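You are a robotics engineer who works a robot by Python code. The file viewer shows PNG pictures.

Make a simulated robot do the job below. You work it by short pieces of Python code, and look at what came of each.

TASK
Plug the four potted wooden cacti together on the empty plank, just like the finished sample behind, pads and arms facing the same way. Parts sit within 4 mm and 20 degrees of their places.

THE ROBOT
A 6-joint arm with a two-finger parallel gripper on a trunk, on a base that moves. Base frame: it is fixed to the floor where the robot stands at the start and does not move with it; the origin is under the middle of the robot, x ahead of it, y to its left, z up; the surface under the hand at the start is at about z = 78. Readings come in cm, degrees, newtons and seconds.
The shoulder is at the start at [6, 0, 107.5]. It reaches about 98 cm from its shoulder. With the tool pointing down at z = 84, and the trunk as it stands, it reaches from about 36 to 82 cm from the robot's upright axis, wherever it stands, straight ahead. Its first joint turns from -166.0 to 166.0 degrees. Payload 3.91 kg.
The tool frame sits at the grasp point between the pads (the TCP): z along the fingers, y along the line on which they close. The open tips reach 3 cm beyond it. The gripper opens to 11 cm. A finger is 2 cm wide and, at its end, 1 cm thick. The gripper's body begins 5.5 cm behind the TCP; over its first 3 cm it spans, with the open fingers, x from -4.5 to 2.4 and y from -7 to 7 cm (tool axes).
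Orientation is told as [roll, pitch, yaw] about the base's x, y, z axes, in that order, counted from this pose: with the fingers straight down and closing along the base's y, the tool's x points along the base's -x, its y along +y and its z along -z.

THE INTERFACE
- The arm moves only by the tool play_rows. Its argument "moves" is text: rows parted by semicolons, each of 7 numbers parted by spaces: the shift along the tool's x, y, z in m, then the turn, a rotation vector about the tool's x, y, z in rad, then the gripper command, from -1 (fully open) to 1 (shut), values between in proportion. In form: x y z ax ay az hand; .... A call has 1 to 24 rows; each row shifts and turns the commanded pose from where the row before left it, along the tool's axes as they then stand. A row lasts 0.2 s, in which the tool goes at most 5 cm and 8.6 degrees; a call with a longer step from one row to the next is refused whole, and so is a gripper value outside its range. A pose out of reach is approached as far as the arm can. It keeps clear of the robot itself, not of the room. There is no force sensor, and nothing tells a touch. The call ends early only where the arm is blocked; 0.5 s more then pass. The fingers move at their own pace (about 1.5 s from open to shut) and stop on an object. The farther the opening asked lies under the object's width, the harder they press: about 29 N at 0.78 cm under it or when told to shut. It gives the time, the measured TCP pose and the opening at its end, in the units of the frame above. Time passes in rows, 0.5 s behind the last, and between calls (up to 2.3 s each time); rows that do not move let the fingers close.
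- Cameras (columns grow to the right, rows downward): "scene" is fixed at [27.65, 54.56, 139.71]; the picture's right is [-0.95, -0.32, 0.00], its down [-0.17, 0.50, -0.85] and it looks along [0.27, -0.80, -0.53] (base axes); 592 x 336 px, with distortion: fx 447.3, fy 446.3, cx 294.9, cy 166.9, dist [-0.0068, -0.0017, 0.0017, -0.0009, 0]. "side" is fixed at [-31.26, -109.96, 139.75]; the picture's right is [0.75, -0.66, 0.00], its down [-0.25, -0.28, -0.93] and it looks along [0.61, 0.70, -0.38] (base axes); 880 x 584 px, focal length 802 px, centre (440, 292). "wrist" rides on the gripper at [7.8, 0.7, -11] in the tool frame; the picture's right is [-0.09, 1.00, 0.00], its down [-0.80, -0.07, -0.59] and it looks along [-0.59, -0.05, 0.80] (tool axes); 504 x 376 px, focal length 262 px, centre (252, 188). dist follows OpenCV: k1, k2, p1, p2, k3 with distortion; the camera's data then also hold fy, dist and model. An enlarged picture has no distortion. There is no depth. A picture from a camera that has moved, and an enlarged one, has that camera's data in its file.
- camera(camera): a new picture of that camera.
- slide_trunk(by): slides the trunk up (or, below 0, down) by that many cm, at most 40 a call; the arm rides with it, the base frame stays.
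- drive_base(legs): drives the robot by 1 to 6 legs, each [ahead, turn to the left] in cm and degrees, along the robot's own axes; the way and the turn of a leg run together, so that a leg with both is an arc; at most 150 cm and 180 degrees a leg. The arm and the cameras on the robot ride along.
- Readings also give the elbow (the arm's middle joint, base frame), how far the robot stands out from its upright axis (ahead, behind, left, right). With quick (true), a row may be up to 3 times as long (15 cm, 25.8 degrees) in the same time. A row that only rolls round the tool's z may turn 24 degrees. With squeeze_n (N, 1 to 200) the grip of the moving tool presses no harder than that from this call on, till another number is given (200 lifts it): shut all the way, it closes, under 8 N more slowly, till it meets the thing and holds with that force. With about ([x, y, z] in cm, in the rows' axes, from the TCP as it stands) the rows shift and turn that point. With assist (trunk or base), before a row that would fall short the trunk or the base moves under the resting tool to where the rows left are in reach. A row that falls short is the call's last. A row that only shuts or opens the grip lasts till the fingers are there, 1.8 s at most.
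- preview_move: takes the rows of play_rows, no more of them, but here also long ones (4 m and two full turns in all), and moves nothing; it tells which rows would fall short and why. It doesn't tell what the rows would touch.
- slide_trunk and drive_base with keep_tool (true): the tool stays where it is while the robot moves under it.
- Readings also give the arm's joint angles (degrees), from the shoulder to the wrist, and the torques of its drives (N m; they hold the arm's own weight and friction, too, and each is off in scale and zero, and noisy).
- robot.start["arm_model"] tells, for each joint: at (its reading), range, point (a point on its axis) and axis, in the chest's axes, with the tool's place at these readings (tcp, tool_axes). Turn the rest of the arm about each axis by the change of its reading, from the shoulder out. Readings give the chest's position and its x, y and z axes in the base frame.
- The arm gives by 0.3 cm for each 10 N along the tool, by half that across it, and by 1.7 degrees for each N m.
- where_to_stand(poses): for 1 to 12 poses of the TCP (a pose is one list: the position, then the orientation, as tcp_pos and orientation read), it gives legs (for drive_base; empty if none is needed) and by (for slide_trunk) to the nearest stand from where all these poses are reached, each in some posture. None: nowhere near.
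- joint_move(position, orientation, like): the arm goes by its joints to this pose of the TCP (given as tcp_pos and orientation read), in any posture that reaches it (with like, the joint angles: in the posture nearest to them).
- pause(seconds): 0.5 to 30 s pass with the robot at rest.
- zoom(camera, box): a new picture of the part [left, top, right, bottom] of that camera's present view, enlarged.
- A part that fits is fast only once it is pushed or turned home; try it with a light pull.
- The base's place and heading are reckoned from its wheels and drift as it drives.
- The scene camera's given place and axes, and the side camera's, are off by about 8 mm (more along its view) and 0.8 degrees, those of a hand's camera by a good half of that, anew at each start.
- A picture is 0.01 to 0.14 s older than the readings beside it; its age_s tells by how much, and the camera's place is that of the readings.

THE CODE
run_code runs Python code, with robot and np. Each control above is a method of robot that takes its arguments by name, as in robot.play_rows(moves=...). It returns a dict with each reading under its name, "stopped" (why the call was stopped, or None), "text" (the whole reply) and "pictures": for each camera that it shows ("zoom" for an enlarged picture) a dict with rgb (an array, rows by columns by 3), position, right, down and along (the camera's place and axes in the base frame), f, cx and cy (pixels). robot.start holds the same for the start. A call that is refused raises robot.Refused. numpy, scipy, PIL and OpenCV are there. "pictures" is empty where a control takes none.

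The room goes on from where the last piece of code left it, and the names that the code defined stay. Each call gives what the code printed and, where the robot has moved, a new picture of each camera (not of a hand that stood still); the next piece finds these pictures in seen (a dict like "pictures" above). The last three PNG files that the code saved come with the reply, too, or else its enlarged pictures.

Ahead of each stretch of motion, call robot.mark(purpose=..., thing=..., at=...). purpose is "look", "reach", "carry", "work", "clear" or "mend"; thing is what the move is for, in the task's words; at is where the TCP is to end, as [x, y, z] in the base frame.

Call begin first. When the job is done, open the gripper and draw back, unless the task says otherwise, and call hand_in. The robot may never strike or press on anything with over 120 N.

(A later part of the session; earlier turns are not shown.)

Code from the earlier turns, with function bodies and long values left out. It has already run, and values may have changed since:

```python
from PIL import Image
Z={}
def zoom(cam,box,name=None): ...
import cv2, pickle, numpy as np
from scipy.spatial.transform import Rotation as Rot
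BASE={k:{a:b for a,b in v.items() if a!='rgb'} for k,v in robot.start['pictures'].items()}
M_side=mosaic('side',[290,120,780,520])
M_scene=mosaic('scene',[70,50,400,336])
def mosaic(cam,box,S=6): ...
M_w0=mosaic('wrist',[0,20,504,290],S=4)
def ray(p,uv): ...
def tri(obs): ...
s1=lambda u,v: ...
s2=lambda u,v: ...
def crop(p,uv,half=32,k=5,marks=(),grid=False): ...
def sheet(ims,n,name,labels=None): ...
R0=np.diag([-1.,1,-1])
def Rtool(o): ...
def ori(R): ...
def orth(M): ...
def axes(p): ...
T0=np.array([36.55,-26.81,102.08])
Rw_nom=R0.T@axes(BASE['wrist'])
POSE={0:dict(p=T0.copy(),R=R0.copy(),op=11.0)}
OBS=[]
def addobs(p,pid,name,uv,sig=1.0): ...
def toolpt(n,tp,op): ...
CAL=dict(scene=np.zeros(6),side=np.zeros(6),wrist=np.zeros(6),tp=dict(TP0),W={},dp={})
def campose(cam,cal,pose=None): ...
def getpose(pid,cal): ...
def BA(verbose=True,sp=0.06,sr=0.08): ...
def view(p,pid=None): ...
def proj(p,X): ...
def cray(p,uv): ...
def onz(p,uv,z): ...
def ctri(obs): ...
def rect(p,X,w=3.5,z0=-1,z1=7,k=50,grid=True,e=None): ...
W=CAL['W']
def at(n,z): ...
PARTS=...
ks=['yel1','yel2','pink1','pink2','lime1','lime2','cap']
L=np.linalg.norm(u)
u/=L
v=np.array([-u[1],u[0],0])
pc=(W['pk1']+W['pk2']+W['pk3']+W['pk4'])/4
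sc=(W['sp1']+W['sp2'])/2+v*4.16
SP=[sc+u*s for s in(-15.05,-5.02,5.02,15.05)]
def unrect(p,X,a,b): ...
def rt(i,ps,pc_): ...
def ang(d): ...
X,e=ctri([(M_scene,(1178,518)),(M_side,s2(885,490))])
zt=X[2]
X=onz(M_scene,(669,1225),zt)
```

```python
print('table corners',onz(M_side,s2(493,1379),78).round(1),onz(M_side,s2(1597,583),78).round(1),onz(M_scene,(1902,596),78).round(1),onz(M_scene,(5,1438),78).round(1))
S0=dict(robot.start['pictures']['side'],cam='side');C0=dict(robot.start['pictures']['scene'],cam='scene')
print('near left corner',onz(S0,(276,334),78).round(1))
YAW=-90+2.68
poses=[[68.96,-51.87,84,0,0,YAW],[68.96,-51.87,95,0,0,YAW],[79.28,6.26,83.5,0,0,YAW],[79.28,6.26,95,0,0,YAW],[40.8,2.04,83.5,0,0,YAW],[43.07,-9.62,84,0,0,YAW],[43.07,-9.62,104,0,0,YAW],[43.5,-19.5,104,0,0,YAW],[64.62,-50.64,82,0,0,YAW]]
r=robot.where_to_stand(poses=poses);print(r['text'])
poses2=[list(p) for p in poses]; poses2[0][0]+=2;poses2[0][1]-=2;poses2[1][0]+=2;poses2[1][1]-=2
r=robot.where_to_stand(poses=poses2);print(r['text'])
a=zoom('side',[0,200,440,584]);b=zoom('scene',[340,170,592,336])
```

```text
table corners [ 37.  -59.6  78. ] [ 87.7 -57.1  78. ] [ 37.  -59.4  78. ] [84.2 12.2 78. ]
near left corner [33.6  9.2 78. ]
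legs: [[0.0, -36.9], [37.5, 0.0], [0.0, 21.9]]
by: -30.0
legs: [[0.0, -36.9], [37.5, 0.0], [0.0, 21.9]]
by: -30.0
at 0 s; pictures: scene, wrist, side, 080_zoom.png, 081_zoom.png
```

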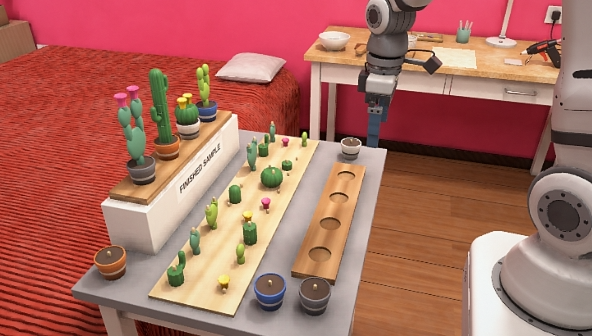

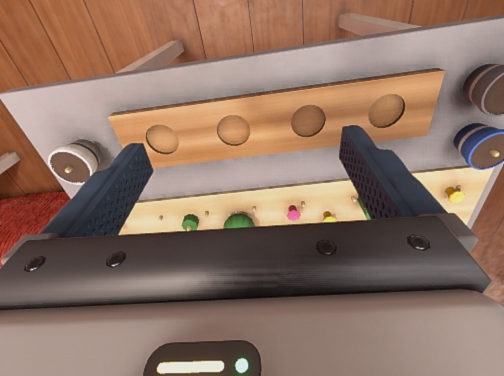

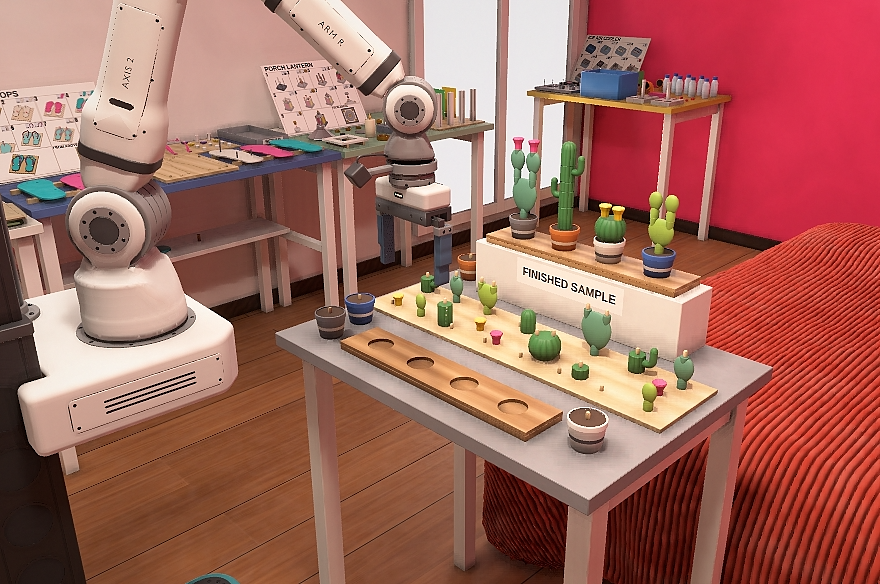

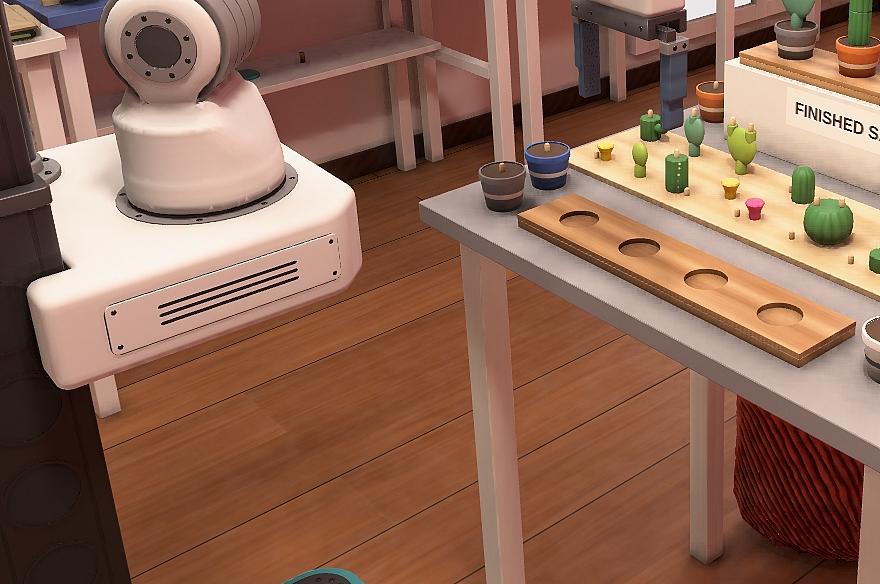

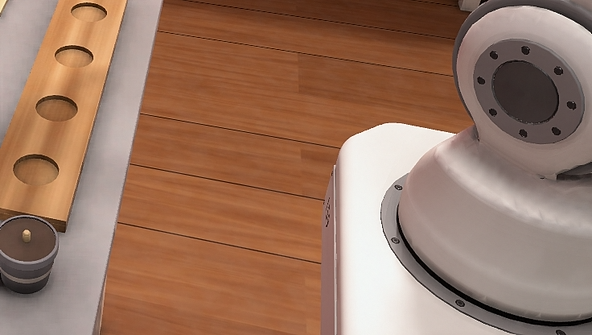

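```python
CMD=dict(p=T0.copy(),R=R0.copy(),g=-1.0)
def row(p0,R0_,p1,R1,g):
    d=R0_.T@(np.asarray(p1)-p0)/100; w=Rot.from_matrix(R0_.T@R1).as_rotvec()
    return ' '.join('%.6f'%x for x in list(d)+list(w))+' %.4f'%g
def prev(p,yaw,via=None):
    R1=Rtool([0,0,yaw])
    return robot.preview_move(moves=row(CMD['p'],CMD['R'],p,R1,-1))
for p in[(68.96,-51.87,84),(64.62,-50.64,82),(68.58,-43.75,83),(79.28,6.26,83.5),(40.8,2.04,83.5),(37,2,83.5),(34,2,83.5),(31,2,83.5),(28,2,83.5),(34,-9,104),(30,-9,104),(27,-9,104)]:
    r=prev(p,YAW);print(p,round(np.hypot(p[0]-6,p[1]),1),r['text'])
```

```text
(68.96, -51.87, 84) 81.6 would fall short: row 1 (row 1: the arm is stretched; short by 4.6 cm and 9.0 degrees; no clear posture reaches the last pose from here; it does with the base 20.0 cm ahead and 0.0 to the left; it does with the tool turned by [-20.0, -22.0, 0.0] degrees about the base axes; with assist the robot looks for a place from which the rows are in reach)
(64.62, -50.64, 82) 77.5 would fall short: row 1 (row 1: the arm is stretched; short by 0.3 cm and 0.0 degrees; the last pose is in reach with the trunk moved by -5.0 cm; with assist the robot looks for a place from which the rows are in reach)
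(68.58, -43.75, 83) 76.4 every row is in reach
(79.28, 6.26, 83.5) 73.5 every row is in reach
(40.8, 2.04, 83.5) 34.9 every row is in reach
(37, 2, 83.5) 31.1 every row is in reach
(34, 2, 83.5) 28.1 would fall short: row 1 (row 1: joint 3 at its end (1 is at the shoulder); short by 9.2 cm and 23.0 degrees; the last pose is in reach with the trunk moved by 5.0 cm; with assist the robot looks for a place from which the rows are in reach)
(31, 2, 83.5) 25.1 would fall short: row 1 (row 1: joint 3 at its end (1 is at the shoulder); short by 13.8 cm and 35.0 degrees; the last pose is in reach with the trunk moved by -20.0 cm; with assist the robot looks for a place from which the rows are in reach)
(28, 2, 83.5) 22.1 would fall short: row 1 (row 1: joint 3 at its end (1 is at the shoulder); short by 17.0 cm and 42.0 degrees; the last pose is in reach with the trunk moved by -25.0 cm; with assist the robot looks for a place from which the rows are in reach)
(34, -9, 104) 29.4 every row is in reach
(30, -9, 104) 25.6 every row is in reach
(27, -9, 104) 22.8 would fall short: row 1 (row 1: joint 3 at its end (1 is at the shoulder); short by 1.4 cm and 6.0 degrees; the last pose is in reach with the trunk moved by -5.0 cm; with assist the robot looks for a place from which the rows are in reach)
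at 0 s; pictures: scene, wrist, side
```

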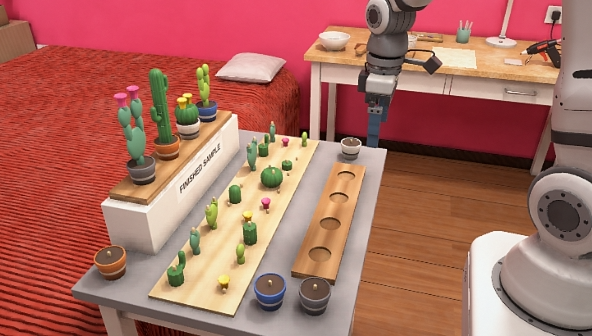

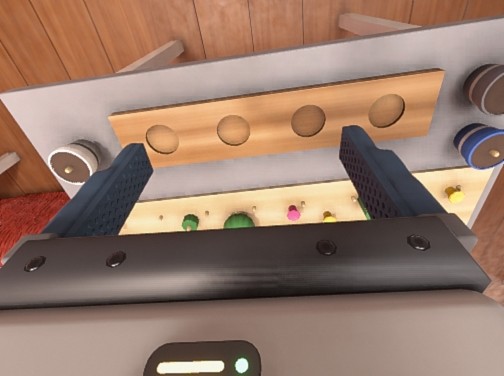

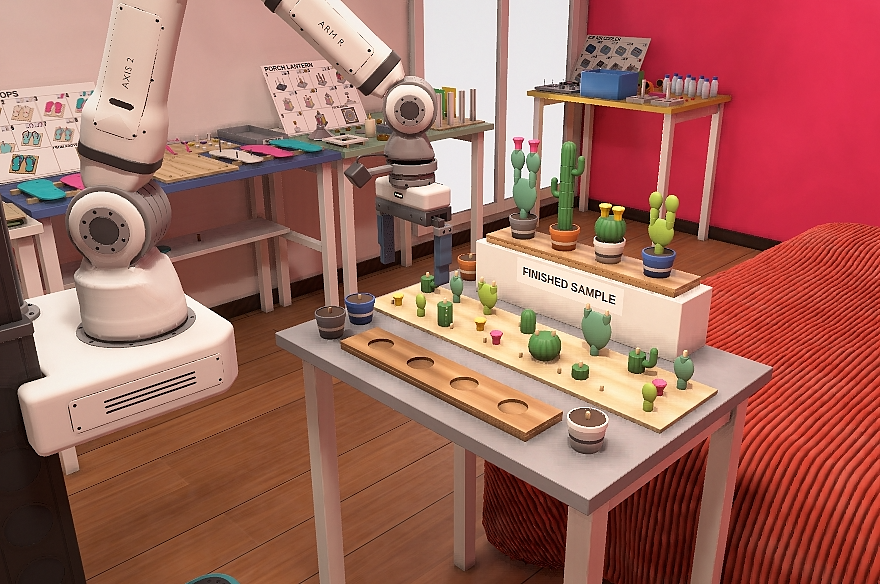

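```python
a=zoom('side',[140,490,286,584],'base')
# table legs: near-left leg (side picture) and the legs' feet in the wrist picture
for uv in[(720,80),(736,122),(693,85)]: print('foot near-right',onz(M_w0,uv,0).round(1))
for uv in[(1355,2),(1353,24)]: print('foot near-left',onz(M_w0,uv,0).round(1))
for uv in[(58,528),(80,558)]: print('foot far-right',onz(M_w0,uv,0).round(1))
for z in(83.5,91.5):
  print(z,[onz(S0,uv,z).round(1) for uv in[(236,385),(234,325),(180,295),(22,385),(35,455)]],[onz(C0,uv,z).round(1) for uv in[(478,236),(505,231),(468,260)]])
```

```text
foot near-right [ 41.3 -54.3   0. ]
foot near-right [ 44.9 -53.6   0. ]
foot near-right [ 41.5 -56.9   0. ]
foot near-left [40.3  4.6  0. ]
foot near-left [42.   4.6  0. ]
foot far-right [  81.2 -146.8    0. ]
foot far-right [  85.4 -146.8    0. ]
83.5 [array([ 14.3, -13. ,  83.5]), array([24.3,  6.5, 83.5]), array([23.5, 25.5, 83.5]), array([-8.8,  7.8, 83.5]), array([-13. , -12.7,  83.5])] [array([ 14.3, -20.2,  83.5]), array([  9.2, -23.5,  83.5]), array([ 16.2, -12.6,  83.5])]
91.5 [array([  7.7, -26.9,  91.5]), array([ 16.3, -10.3,  91.5]), array([15.6,  6. , 91.5]), array([-12. ,  -9.1,  91.5]), array([-15.6, -26.7,  91.5])] [array([16.1, -9.6, 91.5]), array([ 11.8, -12.4,  91.5]), array([17.7, -3. , 91.5])]
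at 0 s; pictures: 096_zoom.png
```

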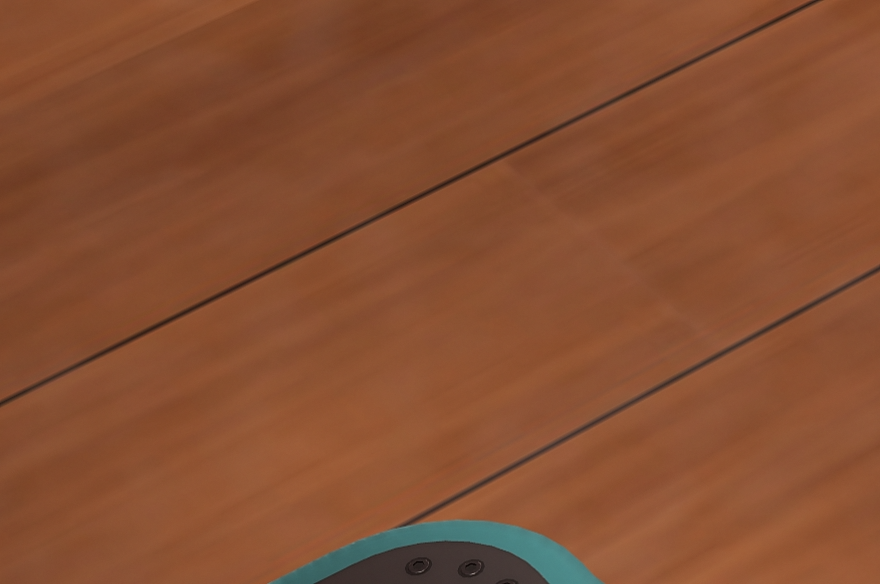

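```python
B_=dict(Z['base'],cam='side')
pts=[(272,583),(330,556),(380,537),(425,524),(465,520),(505,526),(545,542),(575,562),(600,583)]
for z in(15,17,19,21,25):
    P=np.array([onz(B_,q,z)[:2] for q in pts]);print(z,P.round(1).tolist(),np.linalg.norm(P,axis=1).max().round(1))
# near-left leg: edges in the side picture (vertical lines) and in the scene picture
for uv in[(303,362),(312,480),(318,583),(331,378),(345,583),(317,400),(329,583)]:
    t,d=cray(S0,uv);print(uv,'az',np.degrees(np.arctan2(d[1],d[0])).round(2),'x at y=1,4.6:',(t[0]+d[0]/d[1]*(1-t[1])).round(1),(t[0]+d[0]/d[1]*(4.6-t[1])).round(1))
```

```text
15 [[18.4, 31.8], [20.6, 31.7], [22.5, 31.4], [24.0, 30.9], [25.2, 30.1], [26.1, 28.8], [26.8, 27.1], [27.2, 25.4], [27.3, 23.8]] 39.3
17 [[17.6, 29.5], [19.8, 29.4], [21.6, 29.1], [23.1, 28.6], [24.3, 27.8], [25.2, 26.6], [25.9, 24.9], [26.2, 23.2], [26.4, 21.7]] 37.0
19 [[16.8, 27.2], [19.0, 27.1], [20.7, 26.8], [22.2, 26.4], [23.4, 25.6], [24.3, 24.4], [25.0, 22.7], [25.3, 21.1], [25.4, 19.5]] 34.7
21 [[16.0, 24.9], [18.1, 24.8], [19.9, 24.5], [21.3, 24.1], [22.5, 23.3], [23.4, 22.1], [24.0, 20.5], [24.3, 18.9], [24.5, 17.4]] 32.4
25 [[14.4, 20.3], [16.4, 20.3], [18.1, 20.0], [19.5, 19.6], [20.6, 18.8], [21.5, 17.7], [22.2, 16.1], [22.4, 14.5], [22.6, 13.1]] 27.9
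(303, 362) az 59.5 x at y=1,4.6: 33.9 36.0
(312, 480) az 59.51 x at y=1,4.6: 33.9 36.0
(318, 583) az 59.67 x at y=1,4.6: 33.4 35.5
(331, 378) az 57.41 x at y=1,4.6: 39.4 41.7
(345, 583) az 57.32 x at y=1,4.6: 39.7 42.0
(317, 400) az 58.63 x at y=1,4.6: 36.2 38.4
(329, 583) az 58.72 x at y=1,4.6: 35.9 38.1
at 0 s; pictures: none, as the robot has not moved
```

```python
UZ=np.array([0,0,1.])
def G(op): return float(np.clip(1-op/5.5,-1,1))
CMD=dict(p=T0.copy(),yaw=0.0,g=-1.0)
def fillet(pts,rs,ds=0.05):
    pts=[np.asarray(p,float) for p in pts];out=[pts[0]];cur=pts[0]
    def line(a,b):
        n=max(1,int(np.linalg.norm(b-a)/ds));return [a+(b-a)*t for t in np.linspace(0,1,n+1)[1:]]
    for i in range(1,len(pts)-1):
        a,b,c=pts[i-1],pts[i],pts[i+1];r=rs[i-1];r=r if isinstance(r,tuple) else (r,r)
        l1=np.linalg.norm(b-cur);l2=np.linalg.norm(c-b)
        r1=min(r[0],l1);r2=min(r[1],l2*(0.5 if i<len(pts)-2 else 1))
        A=b+(cur-b)/max(l1,1e-9)*r1;Cc=b+(c-b)/max(l2,1e-9)*r2
        if np.linalg.norm(A-cur)>1e-6: out+=line(cur,A)
        n=max(3,int((r1+r2)/ds))
        out+=[(1-t)**2*A+2*t*(1-t)*b+t*t*Cc for t in np.linspace(0,1,n+1)[1:]];cur=Cc
    if np.linalg.norm(pts[-1]-cur)>1e-6: out+=line(cur,pts[-1])
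    return np.array(out)
def plan(pts,rs=(),yaw=None,yr=(0.1,0.85),g=None,gr=(0.0,0.5),vmax=22,acc=38,slow0=None,slow1=(1.5,6),start=None):
    st=start or CMD
    P=fillet([st['p']]+list(pts),rs);d=np.linalg.norm(np.diff(P,axis=0),axis=1);keep=np.r_[True,d>1e-7];P=P[keep]
    d=np.linalg.norm(np.diff(P,axis=0),axis=1);s=np.r_[0,np.cumsum(d)];Ls=s[-1]
    yaw=st['yaw'] if yaw is None else yaw;g=st['g'] if g is None else g
    x=np.clip((s/Ls-yr[0])/(yr[1]-yr[0]),0,1);Y=st['yaw']+(yaw-st['yaw'])*x*x*(3-2*x)
    T=np.gradient(P,s,axis=0);k=np.linalg.norm(np.gradient(T,s,axis=0),axis=1)
    V=np.minimum(vmax,np.sqrt(1.6*acc/np.maximum(k,1e-6)));V=np.minimum(V,41/np.maximum(np.abs(np.gradient(Y,s)),1e-6))
    if slow0: V[s<slow0[0]]=np.minimum(V[s<slow0[0]],slow0[1])
    if slow1: V[s>Ls-slow1[0]]=np.minimum(V[s>Ls-slow1[0]],slow1[1])
    V[0]=V[-1]=0.3
    for i in range(1,len(V)):V[i]=min(V[i],np.sqrt(V[i-1]**2+2*acc*d[i-1]))
    for i in range(len(V)-2,-1,-1):V[i]=min(V[i],np.sqrt(V[i+1]**2+2*acc*d[i]))
    t=np.r_[0,np.cumsum(d/((V[1:]+V[:-1])/2))];n=max(1,int(np.ceil(t[-1]/0.2)));ts=np.linspace(0,t[-1],n+1)[1:]
    out=[]
    for tt in ts:
        ss=np.interp(tt,t,s);f=np.clip((ss/Ls-gr[0])/max(gr[1]-gr[0],1e-6),0,1)
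        out.append(dict(p=np.array([np.interp(ss,s,P[:,j]) for j in range(3)]),yaw=float(np.interp(ss,s,Y)),g=g if f>0 else st['g']))
    return out
def still(st,g=None,n=1): return [dict(p=st['p'].copy(),yaw=st['yaw'],g=st['g'] if g is None else g) for _ in range(n)]
def rows(seq,st=None):
    st=st or CMD;o=[]
    for q in seq:
        o.append(row(st['p'],Rtool([0,0,st['yaw']]),q['p'],Rtool([0,0,q['yaw']]),q['g']));st=q
    return '; '.join(o)
LOG=[]
def play(seq,**kw):
    for i in range(0,len(seq),24):
        s=seq[i:i+24];r=robot.play_rows(moves=rows(s),**kw);CMD.update(p=s[-1]['p'].copy(),yaw=s[-1]['yaw'],g=s[-1]['g'])
        LOG.append((dict(CMD),{k:v for k,v in r.items() if k!='pictures'}))
        print('t',r['time_s'],'rows',len(s),'cmd',CMD['p'].round(2),round(CMD['yaw'],2),'| read',r['tcp_pos'],r['orientation'],'diff',(np.array(r['tcp_pos'])-CMD['p']).round(2),'op',r['opening'],'stopped',r['stopped'])
        if r['stopped']: print(r['text']);raise RuntimeError('stopped')
    return r
# obstacles: name -> list of upright cylinders (dx along u, radius, z0, z1) round the part's base point
SH={'pot':[(0,2.8,0,4.6),(0,.35,0,5.4)],'tall':[(0,1.4,0,4.2),(0,.35,0,5.2)],'short':[(0,1.4,0,1.8),(0,.35,0,2.8)],'cap':[(0,1.4,0,4.2)],
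'arm':[(0,1.4,0,3),(0,.35,0,4),(2.87,.6,1.2,5),(1.8,.6,1.1,2.3)],'ball':[(0,2.75,0,4.1),(-1.35,.35,0,5.1),(1.35,.35,0,5.1)],'fl':[(0,1.12,1.3,2.2),(0,.7,0,1.3)],
'lime':[(0,.73,0,4.4),(-.45,.73,1.8,4),(.45,.73,1.8,4)],'teal':[(0,.73,0,5.4),(0,.35,0,6.4),(-.94,.73,1.8,5),(.94,.73,1.8,5)],
'limeBig':[(0,.73,0,6),(-1.5,.73,2,6),(1.5,.73,2,6),(-1.5,.35,6,7),(1.5,.35,6,7)],'tealBig':[(0,.73,0,7.8),(-2.1,.73,2,7.8),(2.1,.73,2,7.8),(-1,.73,1.3,7.8),(1,.73,1.3,7.8),(-1.88,.35,7,8.8),(1.88,.35,7,8.8)],'dowel':[(0,.35,0,1)]}
KIND=dict(white='pot',blue='pot',grey='pot',orange='pot',armA='arm',armB='arm',tall='tall',short='short',cap='cap',ball='ball',yel1='fl',yel2='fl',pink1='fl',pink2='fl',lime1='lime',lime2='lime',teal1='teal',teal2='teal',limeBig='limeBig',tealBig='tealBig')
PARTS['grey']=at('grey',78);PARTS['orange']=at('orange',78)
DIR={k:0.0 for k in KIND};DIR['ball']=36.6
def udir(a): a=np.radians(a);return u*np.cos(a)+v*np.sin(a)
def boxpts(lo,hi,step=0.5):
    ax=[np.linspace(a,b,max(2,int((b-a)/step)+1)) for a,b in zip(lo,hi)];g=np.stack(np.meshgrid(*ax,indexing='ij'),-1).reshape(-1,3)
    m=((g==np.array(lo))|(g==np.array(hi))).any(1);return g[m]
BODY=np.vstack([boxpts((-4.5,-7,-8.5),(2.4,7,-5.5),1),boxpts((-5,-6,-20),(5,6,-8.5),1.5),boxpts((5.5,-2,-15),(11,3,-9.5),1)])
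def handpts(op):
    F=np.vstack([boxpts((-1,op/2,0.3),(1,op/2+1,3)),boxpts((-1.1,op/2,-5.5),(1.1,op/2+1.7,0.3),0.8)]);return np.vstack([F,F*[1,-1,1],BODY])
def cyldist(Q,c,r,z0,z1):
    a=np.hypot(Q[:,0]-c[0],Q[:,1]-c[1])-r;b=np.maximum(z0-Q[:,2],Q[:,2]-z1)
    return np.where((a<0)&(b<0),np.maximum(a,b),np.hypot(np.maximum(a,0),np.maximum(b,0))).min()
def boxdist(Q,c,hu,hv,z0,z1):
    D=Q-c;q=np.stack([np.abs(D@u)-hu,np.abs(D@v)-hv,np.maximum(z0-Q[:,2],Q[:,2]-z1)],1)
    return (np.linalg.norm(np.maximum(q,0),axis=1)+np.minimum(q.max(1),0)).min()
HELD=None
def check(seq,op=None,held=None,skip=(),st=None,show=4):
    st=st or CMD;best={};prev_=st
    Hp=None
    if held:
        Rg=Rtool([0,0,held['yaw']]);pts=[]
        for du,r,z0,z1 in SH[KIND[held['n']]]:
            for z in np.arange(z0,z1+0.01,0.6):
                for a in np.linspace(0,2*np.pi,12,endpoint=False): pts.append(held['off']+udir(held['dir'])*du+np.array([r*np.cos(a),r*np.sin(a),z]))
        Hp=np.array(pts)@Rg
    for i,q in enumerate(seq):
        for f in(0.34,0.67,1):
            p=prev_['p']+(q['p']-prev_['p'])*f;R=Rtool([0,0,prev_['yaw']+(q['yaw']-prev_['yaw'])*f])
            o=op if op is not None else 5.5*(1-q['g'])
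            for tag,Tp in(('hand',handpts(o)),('part',Hp)):
                if Tp is None: continue
                Q=p+Tp@R.T;ds={}
                for n,X in PARTS.items():
                    if n in skip or (held and n==held['n']) or np.hypot(*(X-p)[:2])>17: continue
                    ds[n]=min(cyldist(Q,X+udir(DIR[n])*du,r,X[2]+z0,X[2]+z1) for du,r,z0,z1 in SH[KIND[n]])
                for n in('e1','e2','e3','e4','e5','e6'): ds[n]=cyldist(Q,CAL['W'][n],.35,78,79.8)
                ds['pedestal']=boxdist(Q,sc,22.9,4.9,78,88.95);ds['splank']=boxdist(Q,sc,20.9,4.2,78,90.6);ds['sample']=boxdist(Q,sc,18.6,2.8,78,110.7)
                if 'plank' not in skip: ds['plank']=boxdist(Q,pc,20.9,4.2,70,79.62)
                for n,x in ds.items():
                    if x<best.get((tag,n),(1e9,))[0]:best[(tag,n)]=(round(float(x),2),i)
        prev_=q
    print(len(seq),'rows; clear:',[(k[0]+'-'+k[1],)+b for k,b in sorted(best.items(),key=lambda kv:kv[1][0])[:show]])
REC=[pc+u*s for s in(-14.9,-4.97,4.97,14.9)]
for r_ in REC:r_[2]=79.0
b=PARTS['blue']
seq=plan([[b[0]-1,b[1]-2,97],[b[0],b[1],87.5]],[(22,9)],yaw=2.68,g=G(8.0),gr=(0.2,0.5),slow1=None)
check(seq);print(robot.preview_move(moves=rows(seq))['text'])
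for q in seq:print(q['p'].round(1),round(q['yaw'],1),round(q['g'],2))
```

```text
12 rows; clear: [('hand-blue', 2.25, 11), ('hand-grey', 4.83, 11), ('hand-plank', 5.31, 11), ('hand-lime1', 7.24, 11)]
every row is in reach
[ 36.8 -26.1 102. ] 0.0 -1.0
[ 37.6 -24.2 101.6] 0.0 -1.0
[ 38.8 -21.  101. ] 0.1 -1.0
[ 40.2 -17.1 100.3] 0.4 -0.45
[ 41.7 -13.3  99.5] 0.9 -0.45
[43.2 -9.6 98.4] 1.5 -0.45
[44.6 -5.9 97.1] 2.0 -0.45
[46.  -2.4 95.3] 2.5 -0.45
[47.2  0.8 92.9] 2.7 -0.45
[48.   2.8 90.2] 2.7 -0.45
[48.3  3.4 88.2] 2.7 -0.45
[48.4  3.6 87.5] 2.7 -0.45
at 0 s; pictures: scene, wrist, side
```

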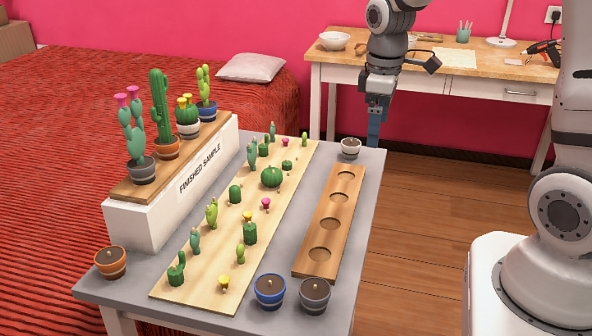

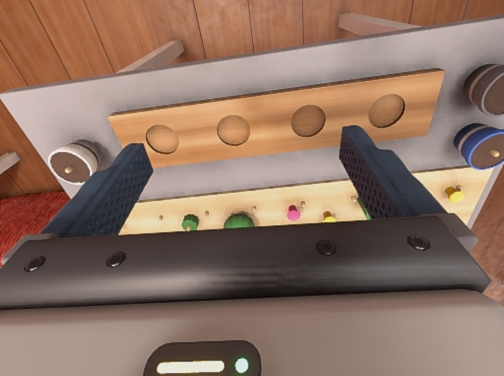

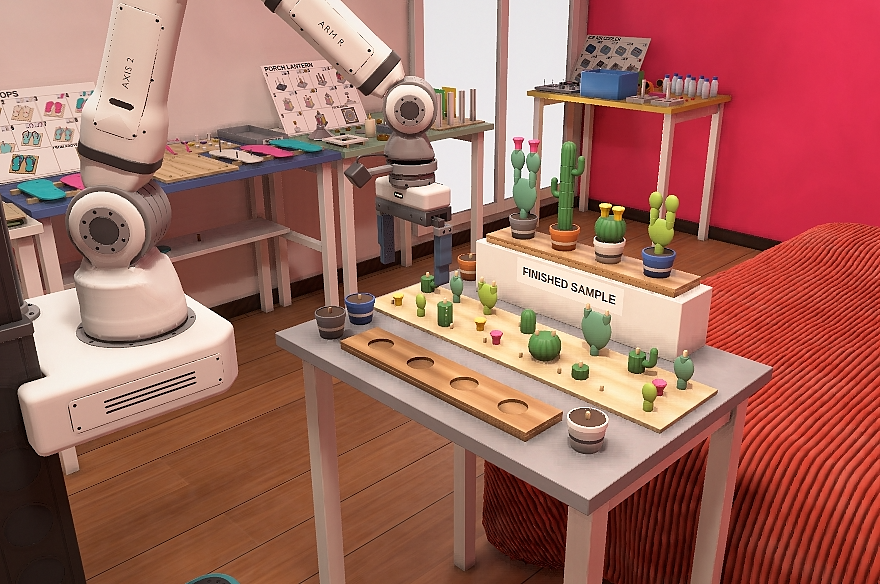

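```python
robot.mark(purpose='reach',thing='blue pot',at=[float(b[0]),float(b[1]),84.0])
r=play(seq);print(r['text'])
SNAP={}
def campos_tcp(p):
    # TCP pose as implied by the wrist camera's reported place
    R=axes(p)@Rw_nom.T;return p['position']-R@TW0,R
TW0=R0.T@(BASE['wrist']['position']-T0)
def boxof(cam,pts,m=6):
    B=BASE[cam];p=dict(cam=cam,f=B['f'],cx=B['cx'],cy=B['cy']);uv=proj(p,np.array(pts));return [uv[:,0].min()-m,uv[:,1].min()-m,uv[:,0].max()+m,uv[:,1].max()+m]
def snap(r,extra=(),wrist=True,sp=0.06):
    pid=max(POSE)+1
    s={}
    if wrist:
        s['wrist']=mosaic('wrist',[0,0,504,290],S=3);s['wrist']['pid']=pid
        pw,Rw=campos_tcp(s['wrist']);print('pose',pid,'by camera',pw.round(2),ori(Rw).round(2),'diff to cmd',(pw-CMD['p']).round(2))
    else: pw,Rw=np.array(r['tcp_pos']),Rtool(r['orientation'])
    POSE[pid]=dict(p=(pw+np.array(r['tcp_pos']))/2,R=Rw,op=r['opening'],cmd=dict(CMD),read=np.array(r['tcp_pos']),pw=pw,sp=sp)
    P=POSE[pid];pts=[P['p']+P['R']@np.array([x,y,z]) for x in(-3,3) for y in(-7,7) for z in(-8,8)]+list(extra)
    for cam in('side','scene'): s[cam]=mosaic(cam,boxof(cam,pts,3))
    SNAP[pid]=s;return pid
pid=snap(r)
TN=['T:s+2','T:s+1','T:s-1','T:s-2','T:fF-','T:fB-','T:fF+','T:fB+','T:bF-','T:bB-','T:bF+','T:bB+','T:tF+','T:tB+','T:tF-','T:tB-']
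def toolworld(n,pid):
    p,R=getpose(pid,CAL);return p+R@toolpt(n,CAL['tp'],POSE[pid]['op'])
def overlay(p,pts,name=None,labels=None):
    im=p['rgb'].copy()
    for i,X in enumerate(pts):
        t,R=view(p)
        if (X-t)@R[:,2]<=0: continue
        q=proj(p,X);c=(int(q[0]),int(q[1]))
        if abs(c[0])>1e4 or abs(c[1])>1e4: continue
        cv2.drawMarker(im,c,(0,255,255),cv2.MARKER_CROSS,7,1)
        if labels: cv2.putText(im,labels[i],(c[0]+6,c[1]-6),cv2.FONT_HERSHEY_SIMPLEX,0.4,(0,255,255),1)
    if name: Image.fromarray(im).save(name)
    return im
s=SNAP[pid]
for c_ in('side','scene'): overlay(s[c_],[toolworld(n,pid) for n in TN],'o_%s.png'%c_,[n[2:] for n in TN])
overlay(s['wrist'],list(CAL['W'].values()),'o_wrist.png',list(CAL['W']));
```

```text
t 2.8 rows 12 cmd [48.42  3.59 87.5 ] 2.68 | read [48.63, 3.82, 87.52] [0.2, 0.1, 2.5] diff [0.21 0.23 0.02] op 7.99 stopped None
time_s: 2.8
tcp_pos: [48.63, 3.82, 87.52]
orientation: [0.2, 0.1, 2.5]
opening: 7.99
joint angles: [-4.9, 30.8, 0.0, 124.3, 0.4, 24.9, 2.1]
joint torques: [0.45, -16.61, 0.08, -3.48, 0.0, -0.1, -0.01]
elbow: [29.6, 2.19, 139.98]
joints allow a turn about the tool's z of: [170.0, -170.0]
trunk travel left (down, up): [-50.0, 11.0]
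robot x, y, heading: [-0.03, -0.07, 0.0]
stands out: [53.5, 26.0, 26.3, 26.3]
chest position: [0.06, 0.14, 107.44]
chest axes: [[1.0, 0.0001, -0.0002], [-0.0001, 1.0, -0.0001], [0.0002, 0.0001, 1.0]]
pose 1 by camera [48.51  3.71 87.66] [ 0.18 -0.04  2.43] diff to cmd [0.09 0.12 0.16]
at 3 s; pictures: scene, wrist, side, o_side.png, o_scene.png, o_wrist.png
```

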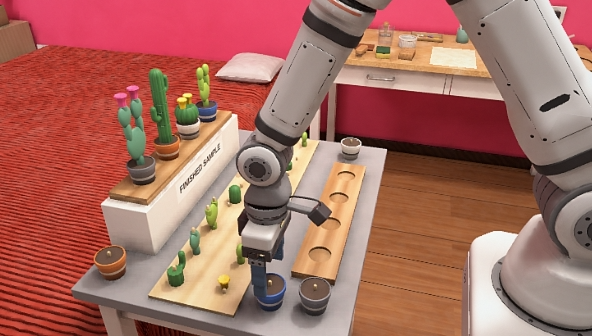

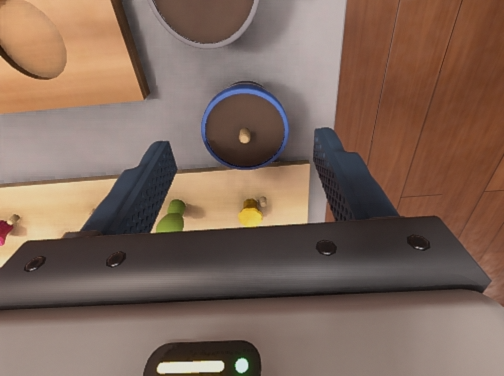

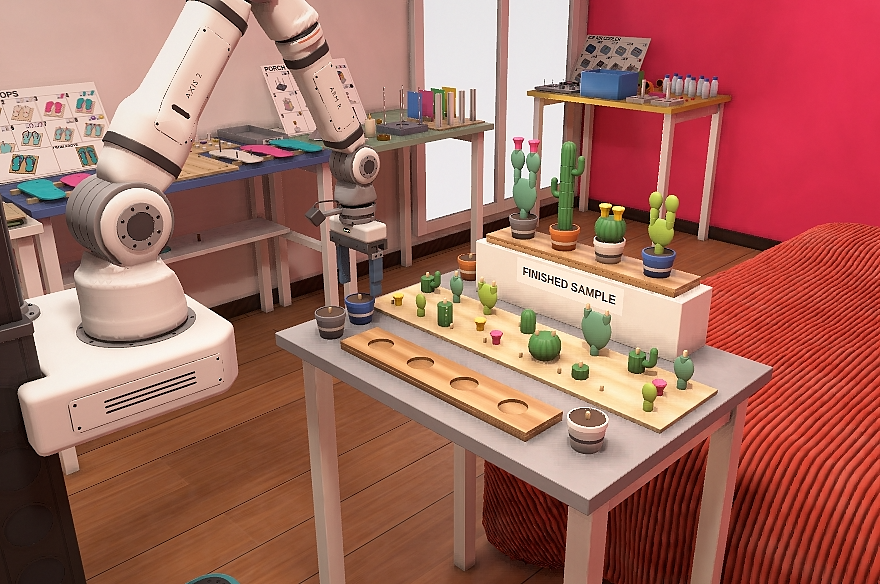

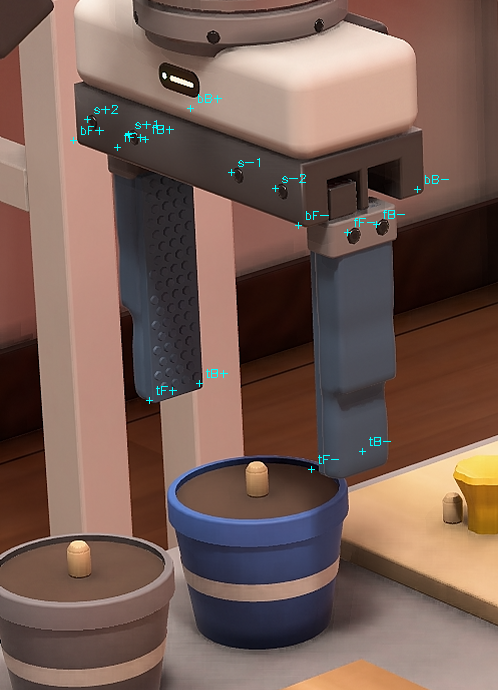

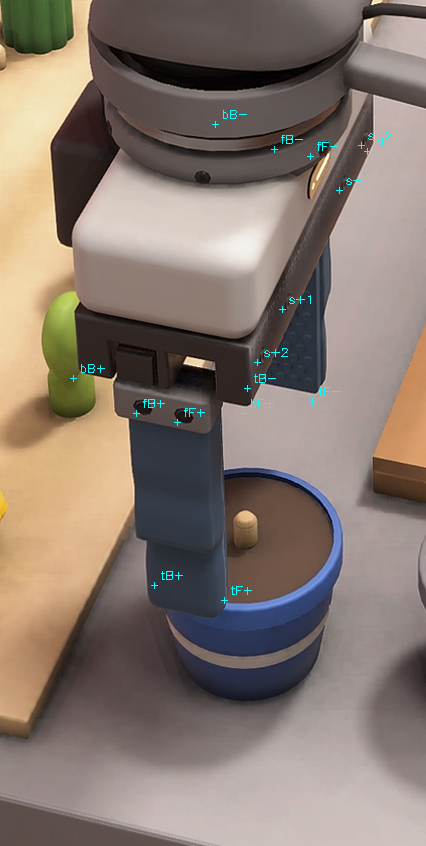

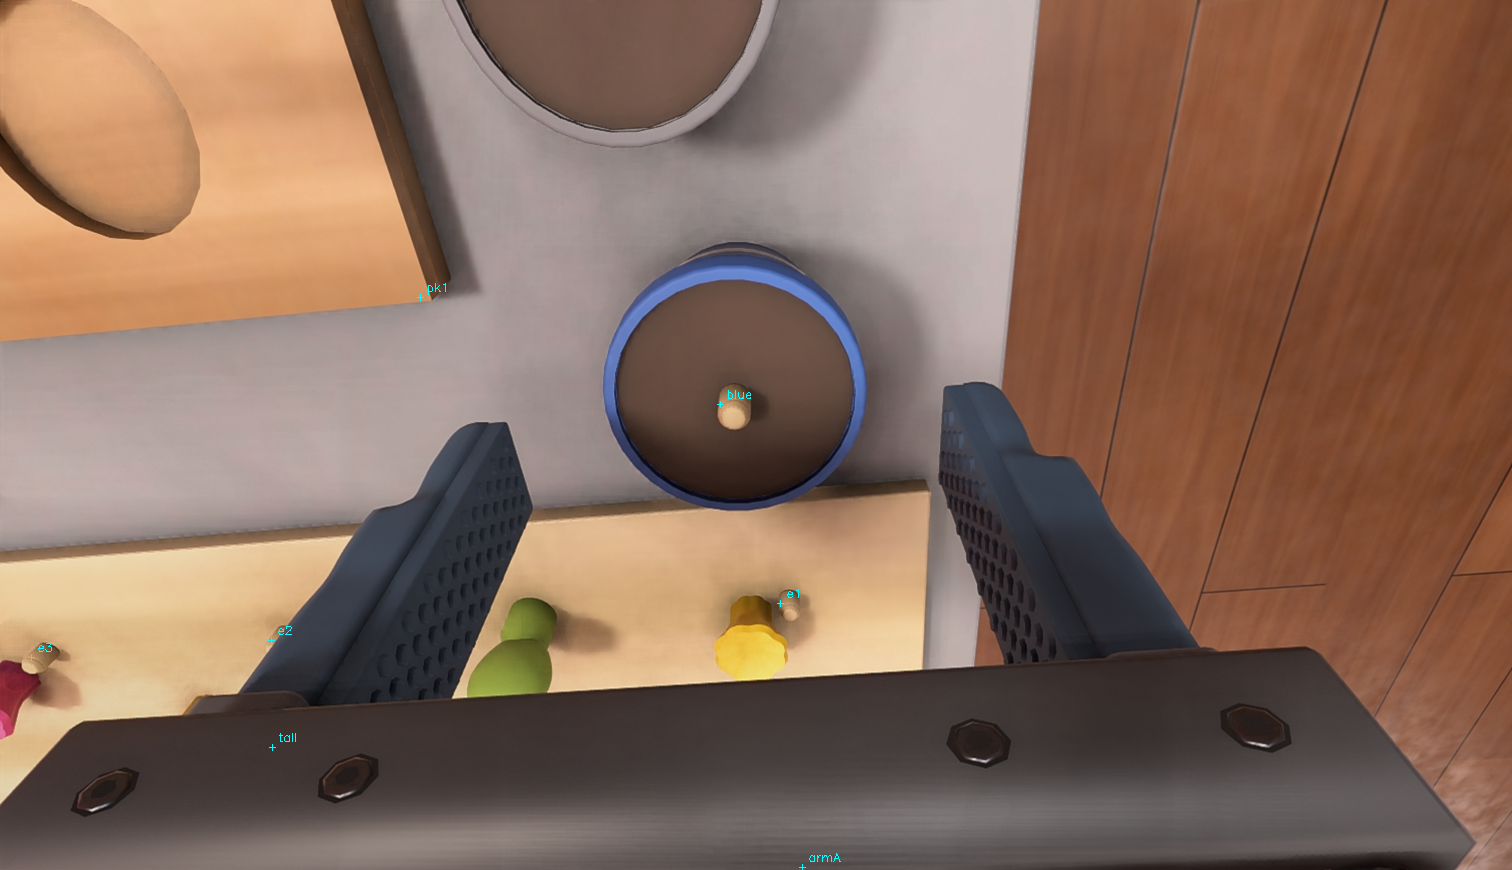

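```python
from scipy.spatial import ConvexHull
from scipy.ndimage import map_coordinates, gaussian_filter
from scipy.optimize import minimize
def revolve(X,prof,n=32,axis=None):
    a=np.linspace(0,2*np.pi,n,endpoint=False)
    P=np.concatenate([np.stack([r*np.cos(a),r*np.sin(a),np.full(n,z)],1) for r,z in prof])
    if axis is not None: P=P@axis.T
    return np.asarray(X)+P
def hullcontour(uv,step=1.5):
    H=uv[ConvexHull(uv).vertices];H=np.vstack([H,H[:1]]);s=np.r_[0,np.cumsum(np.linalg.norm(np.diff(H,axis=0),axis=1))]
    n=max(24,int(s[-1]/step));ss=np.linspace(0,s[-1],n,endpoint=False);Cn=np.stack([np.interp(ss,s,H[:,0]),np.interp(ss,s,H[:,1])],1)
    T=np.roll(Cn,-1,0)-np.roll(Cn,1,0);N=np.stack([T[:,1],-T[:,0]],1);N/=np.linalg.norm(N,axis=1)[:,None]
    if ((Cn-Cn.mean(0))*N).sum()<0:N=-N
    return Cn,N
def grads(p,sg=0.9):
    if '_g' not in p:
        f=p['rgb'].astype(np.float32);f=cv2.GaussianBlur(f,(0,0),sg)
        p['_g']=(cv2.Sobel(f,cv2.CV_32F,1,0,ksize=3)/8,cv2.Sobel(f,cv2.CV_32F,0,1,ksize=3)/8)
    return p['_g']
def edgescore(p,Cn,N,sh):
    gx,gy=grads(p);sh=np.atleast_2d(sh);Q=(Cn[None]+sh[:,None]-0.5).astype(np.float32)
    a=cv2.remap(gx,Q[...,0],Q[...,1],cv2.INTER_LINEAR);b=cv2.remap(gy,Q[...,0],Q[...,1],cv2.INTER_LINEAR)
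    gn=np.linalg.norm(a*N[None,:,0,None]+b*N[None,:,1,None],axis=2);gt=np.linalg.norm(-a*N[None,:,1,None]+b*N[None,:,0,None],axis=2)
    e=np.maximum(gn-0.7*gt,0);return (e/(e+12)).mean(1)
def fitshift(p,Cn,N,search=10):
    g=np.arange(-search,search+0.1,1.0);sh=np.stack(np.meshgrid(g,g),-1).reshape(-1,2);sc_=edgescore(p,Cn,N,sh);b0=sh[sc_.argmax()]
    g=np.arange(-1.2,1.21,0.1);sh=b0+np.stack(np.meshgrid(g,g),-1).reshape(-1,2);sc_=edgescore(p,Cn,N,sh);return sh[sc_.argmax()],sc_.max()
DOW=[(0.335,-0.5),(0.335,0.33),(0.2,0.5)];DOWE=[(0.315,-0.48),(0.315,0.29),(0.19,0.46)]
def fitdowel(p,X,prof=DOW,search=10):
    Cn,N=hullcontour(proj(p,revolve(X,prof)));sh,s=fitshift(p,Cn,N,search);return proj(p,X)+sh,s,Cn+sh
def fitscrew(p,pid,n,search=10,rad=0.265):
    P,R=getpose(pid,CAL);X=toolworld(n,pid);a=np.linspace(0,2*np.pi,24,endpoint=False)
    e=R[:,1] if n[2]=='s' else R[:,0]
    Cn,N=hullcontour(proj(p,X+rad*(np.cos(a)[:,None]*e+np.sin(a)[:,None]*R[:,2])),1.0);sh,s=fitshift(p,Cn,N,search);return proj(p,X)+sh,s,Cn+sh
def cropc(p,uv,Cs,half=24,k=4):
    im=crop(p,uv,half,k)
    for Cn in Cs:
        for q in Cn[::2]:
            x,y=((q-np.asarray(uv)+half)*k).astype(int)
            if 0<=x<im.shape[1]-1 and 0<=y<im.shape[0]-1: im[y:y+2,x:x+2]=(0,255,255)
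    return im
def inside(p,uv,m=12): return m<uv[0]<p['rgb'].shape[1]-m and m<uv[1]<p['rgb'].shape[0]-m
def autoscrews(pid,s=None,search=9,minscore=0.3):
    s=s or SNAP[pid];P,R=getpose(pid,CAL);ims=[];lab=[]
    for cam in('side','scene'):
        p=s[cam];t,_=view(p);d=(t-P)/np.linalg.norm(t-P)
        ns=[]
        if d@R[:,0]>0.3: ns+=['T:s+2','T:s+1','T:s-1','T:s-2']
        if d@R[:,1]>0.3: ns+=['T:fF+','T:fB+']
        if d@R[:,1]<-0.3: ns+=['T:fF-','T:fB-']
        for n in ns:
            if not inside(p,proj(p,toolworld(n,pid))): continue
            uv,sc_,Cn=fitscrew(p,pid,n,search)
            if sc_>minscore: addobs(p,pid,n,uv,0.8)
            ims.append(cropc(p,uv,[Cn],16,5));lab.append('%s%s %.2f'%(cam[:2],n[2:],sc_))
    return ims,lab
ims=[];lab=[]
M_w0['pid']=0
for n in['orange','blue','grey','white','armA','teal1','limeL','limeR','tall','ballL','ballR','tealL','tealR','short','armB','teal2','e1','e2','e3','e4','e5','e6']:
    for p in(M_side,M_scene,M_w0):
        if any(o[0]==p['cam'] and o[1]==0 and o[2]==n for o in OBS):
            uv,sc_,Cn=fitdowel(p,CAL['W'][n],DOWE if n[0]=='e' else DOW,4);addobs(p,0,n,uv,0.5 if p is not M_w0 else 0.8);ims.append(cropc(p,uv,[Cn],27,3));lab.append('%s %.2f'%(n,sc_))
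a,b_=autoscrews(0,dict(side=M_side,scene=M_scene),4);ims+=a;lab+=b_
a,b_=autoscrews(1);ims+=a;lab+=b_
p=SNAP[1]['wrist']
for n in['blue','e1','e3']:
    uv,sc_,Cn=fitdowel(p,CAL['W'][n],DOWE if n[0]=='e' else DOW,18);addobs(p,1,n,uv,0.8);ims.append(cropc(p,uv,[Cn],27,3));lab.append('%s %.2f'%(n,sc_))
addobs(p,1,'pk1',(431,300),1.2)
sheet(ims,11,'d.png',lab)
OBS[:]=[o for o in OBS if o[2] not in('sp1','pd1')]
c=BA(sp=0.08,sr=0.1);print(CAL['dp'])
```

```text
rms 0.51 n 105
scene [-0.25  0.7   0.52  0.66  0.46 -0.16] [0.13 0.18 0.16 0.03 0.09 0.07]
side [-0.3  -0.03 -0.5   0.24  0.04  0.49] [0.31 0.33 0.17 0.03 0.11 0.05]
wrist [-0.62  0.55  0.54 -0.03 -0.25  0.02] [0.03 0.02 0.06 0.09 0.1  0.08]
{'sx': np.float64(2.32), 'sy1': np.float64(2.52), 'sy2': np.float64(4.59), 'sz': np.float64(-6.4), 'fx': np.float64(0.55), 'fy': np.float64(1.64), 'fz': np.float64(-4.85), 'bx': np.float64(2.26), 'by': np.float64(5.49), 'bz': np.float64(-5.49)}
  big ('scene', 0, 'pd2') [0.6 2.4]
  big ('scene', 0, 'white') [-0.2  2.2]
  big ('scene', 0, 'ballL') [0.5 2.4]
{0: array([ 0.01756888,  0.09197749,  0.05088794, -0.03201403, -0.01291582,
        0.00452006]), 1: array([-0.00673662, -0.05084248, -0.02764746,  0.00701821,  0.08744914,
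        0.02350668])}
at 3 s; pictures: d.png
```

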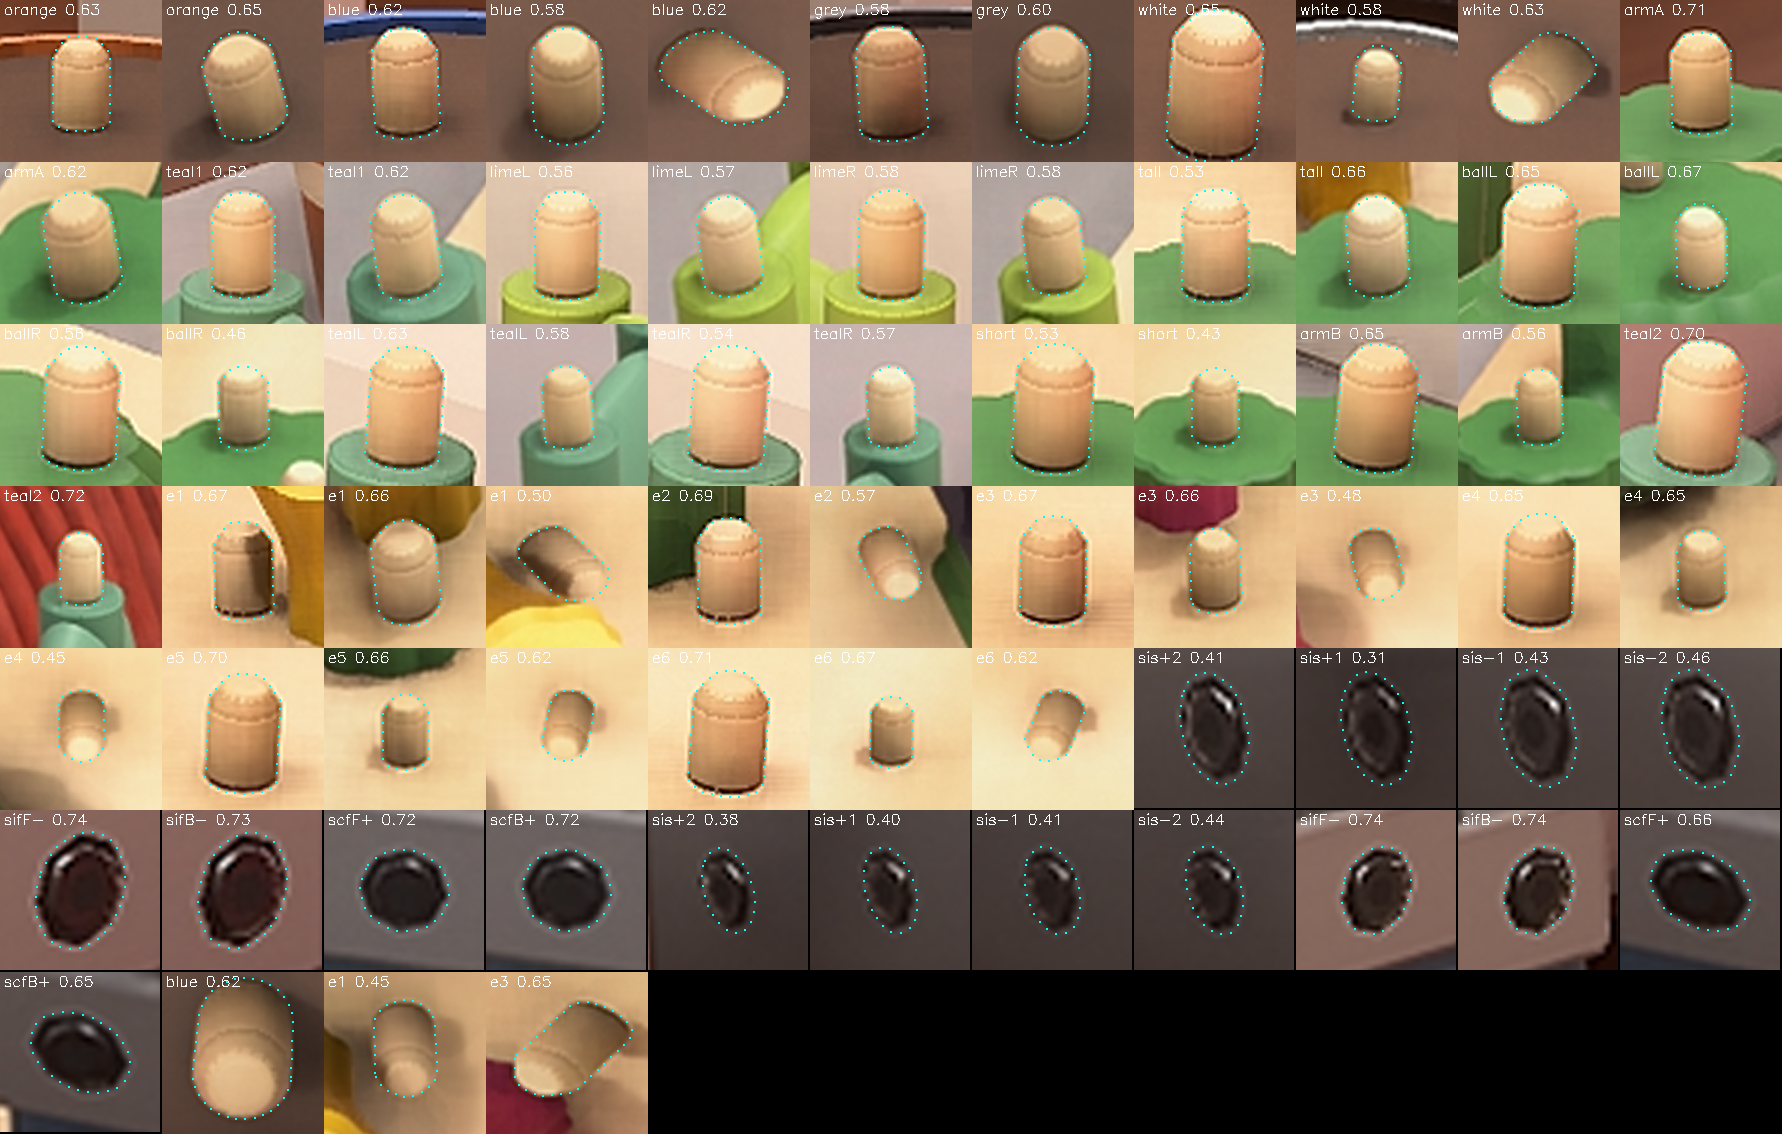

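```python
def refresh():
    global u,v,pc,sc,REC,ZT,YAW
    W=CAL['W']
    u=(W['pk3']+W['pk4']-W['pk1']-W['pk2'])/2;u[2]=0;u/=np.linalg.norm(u);v=np.array([-u[1],u[0],0])
    pc=(W['pk1']+W['pk2']+W['pk3']+W['pk4'])/4;ZT=pc[2]-1.6
    REC=[pc+u*s-0.6*UZ for s in(-14.9,-4.967,4.967,14.9)]
    YAW=float(np.degrees(np.arctan2(u[1],u[0])))
refresh();W=CAL['W']
def off(pid):
    p,R=getpose(pid,CAL);return p-POSE[pid]['cmd']['p'],(ori(R)-[0,0,POSE[pid]['cmd']['yaw']])
print('offset true-cmd',off(1),'start',getpose(0,CAL)[0]-T0,'ZT',ZT,YAW)
print({n:W[n].round(2).tolist() for n in['blue','grey','white','orange','e1','e6']})
for n in['blue','grey','white','orange']:PARTS[n]=at(n,ZT)
o=off(1)[0]
tgt=PARTS['blue']+UZ*6.0-o
seq=plan([[tgt[0],tgt[1],CMD['p'][2]-1.5],tgt],[1.0],slow1=None);seq+=still(seq[-1],g=1.0)
check(seq[:-1])
r=play(seq)
pid=snap(r)
a,b_=autoscrews(pid);p=SNAP[pid]['wrist']
Image.fromarray(p['rgb']).save('o_wrist.png');sheet([SNAP[pid]['side']['rgb'],SNAP[pid]['scene']['rgb']],2,'o.png')
```

```text
offset true-cmd (array([0.14503895, 0.12266202, 0.06396246]), array([ 0.19439921,  0.04345977, -0.23079585])) start [0.01756888 0.09197749 0.05088794] ZT 77.9557031225261 -87.35655292072987
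{'blue': [48.44, 3.83, 82.89], 'grey': [40.77, 2.29, 82.89], 'white': [46.05, -51.81, 82.9], 'orange': [79.4, 6.47, 82.9], 'e1': [56.88, 4.91, 79.23], 'e6': [59.18, -44.24, 79.22]}
4 rows; clear: [('hand-blue', 1.08, 2), ('hand-plank', 2.46, 3), ('hand-grey', 4.4, 2), ('hand-lime1', 6.97, 3)]
t 5.1 rows 5 cmd [48.29  3.71 83.89] 2.68 | read [48.4, 3.77, 83.85] [0.2, 0.2, 2.5] diff [ 0.11  0.06 -0.04] op 5.46 stopped None
pose 2 by camera [48.28  3.73 83.99] [0.26 0.01 2.46] diff to cmd [-0.01  0.02  0.1 ]
at 5 s; pictures: scene, wrist, side, o_wrist.png, o.png
```

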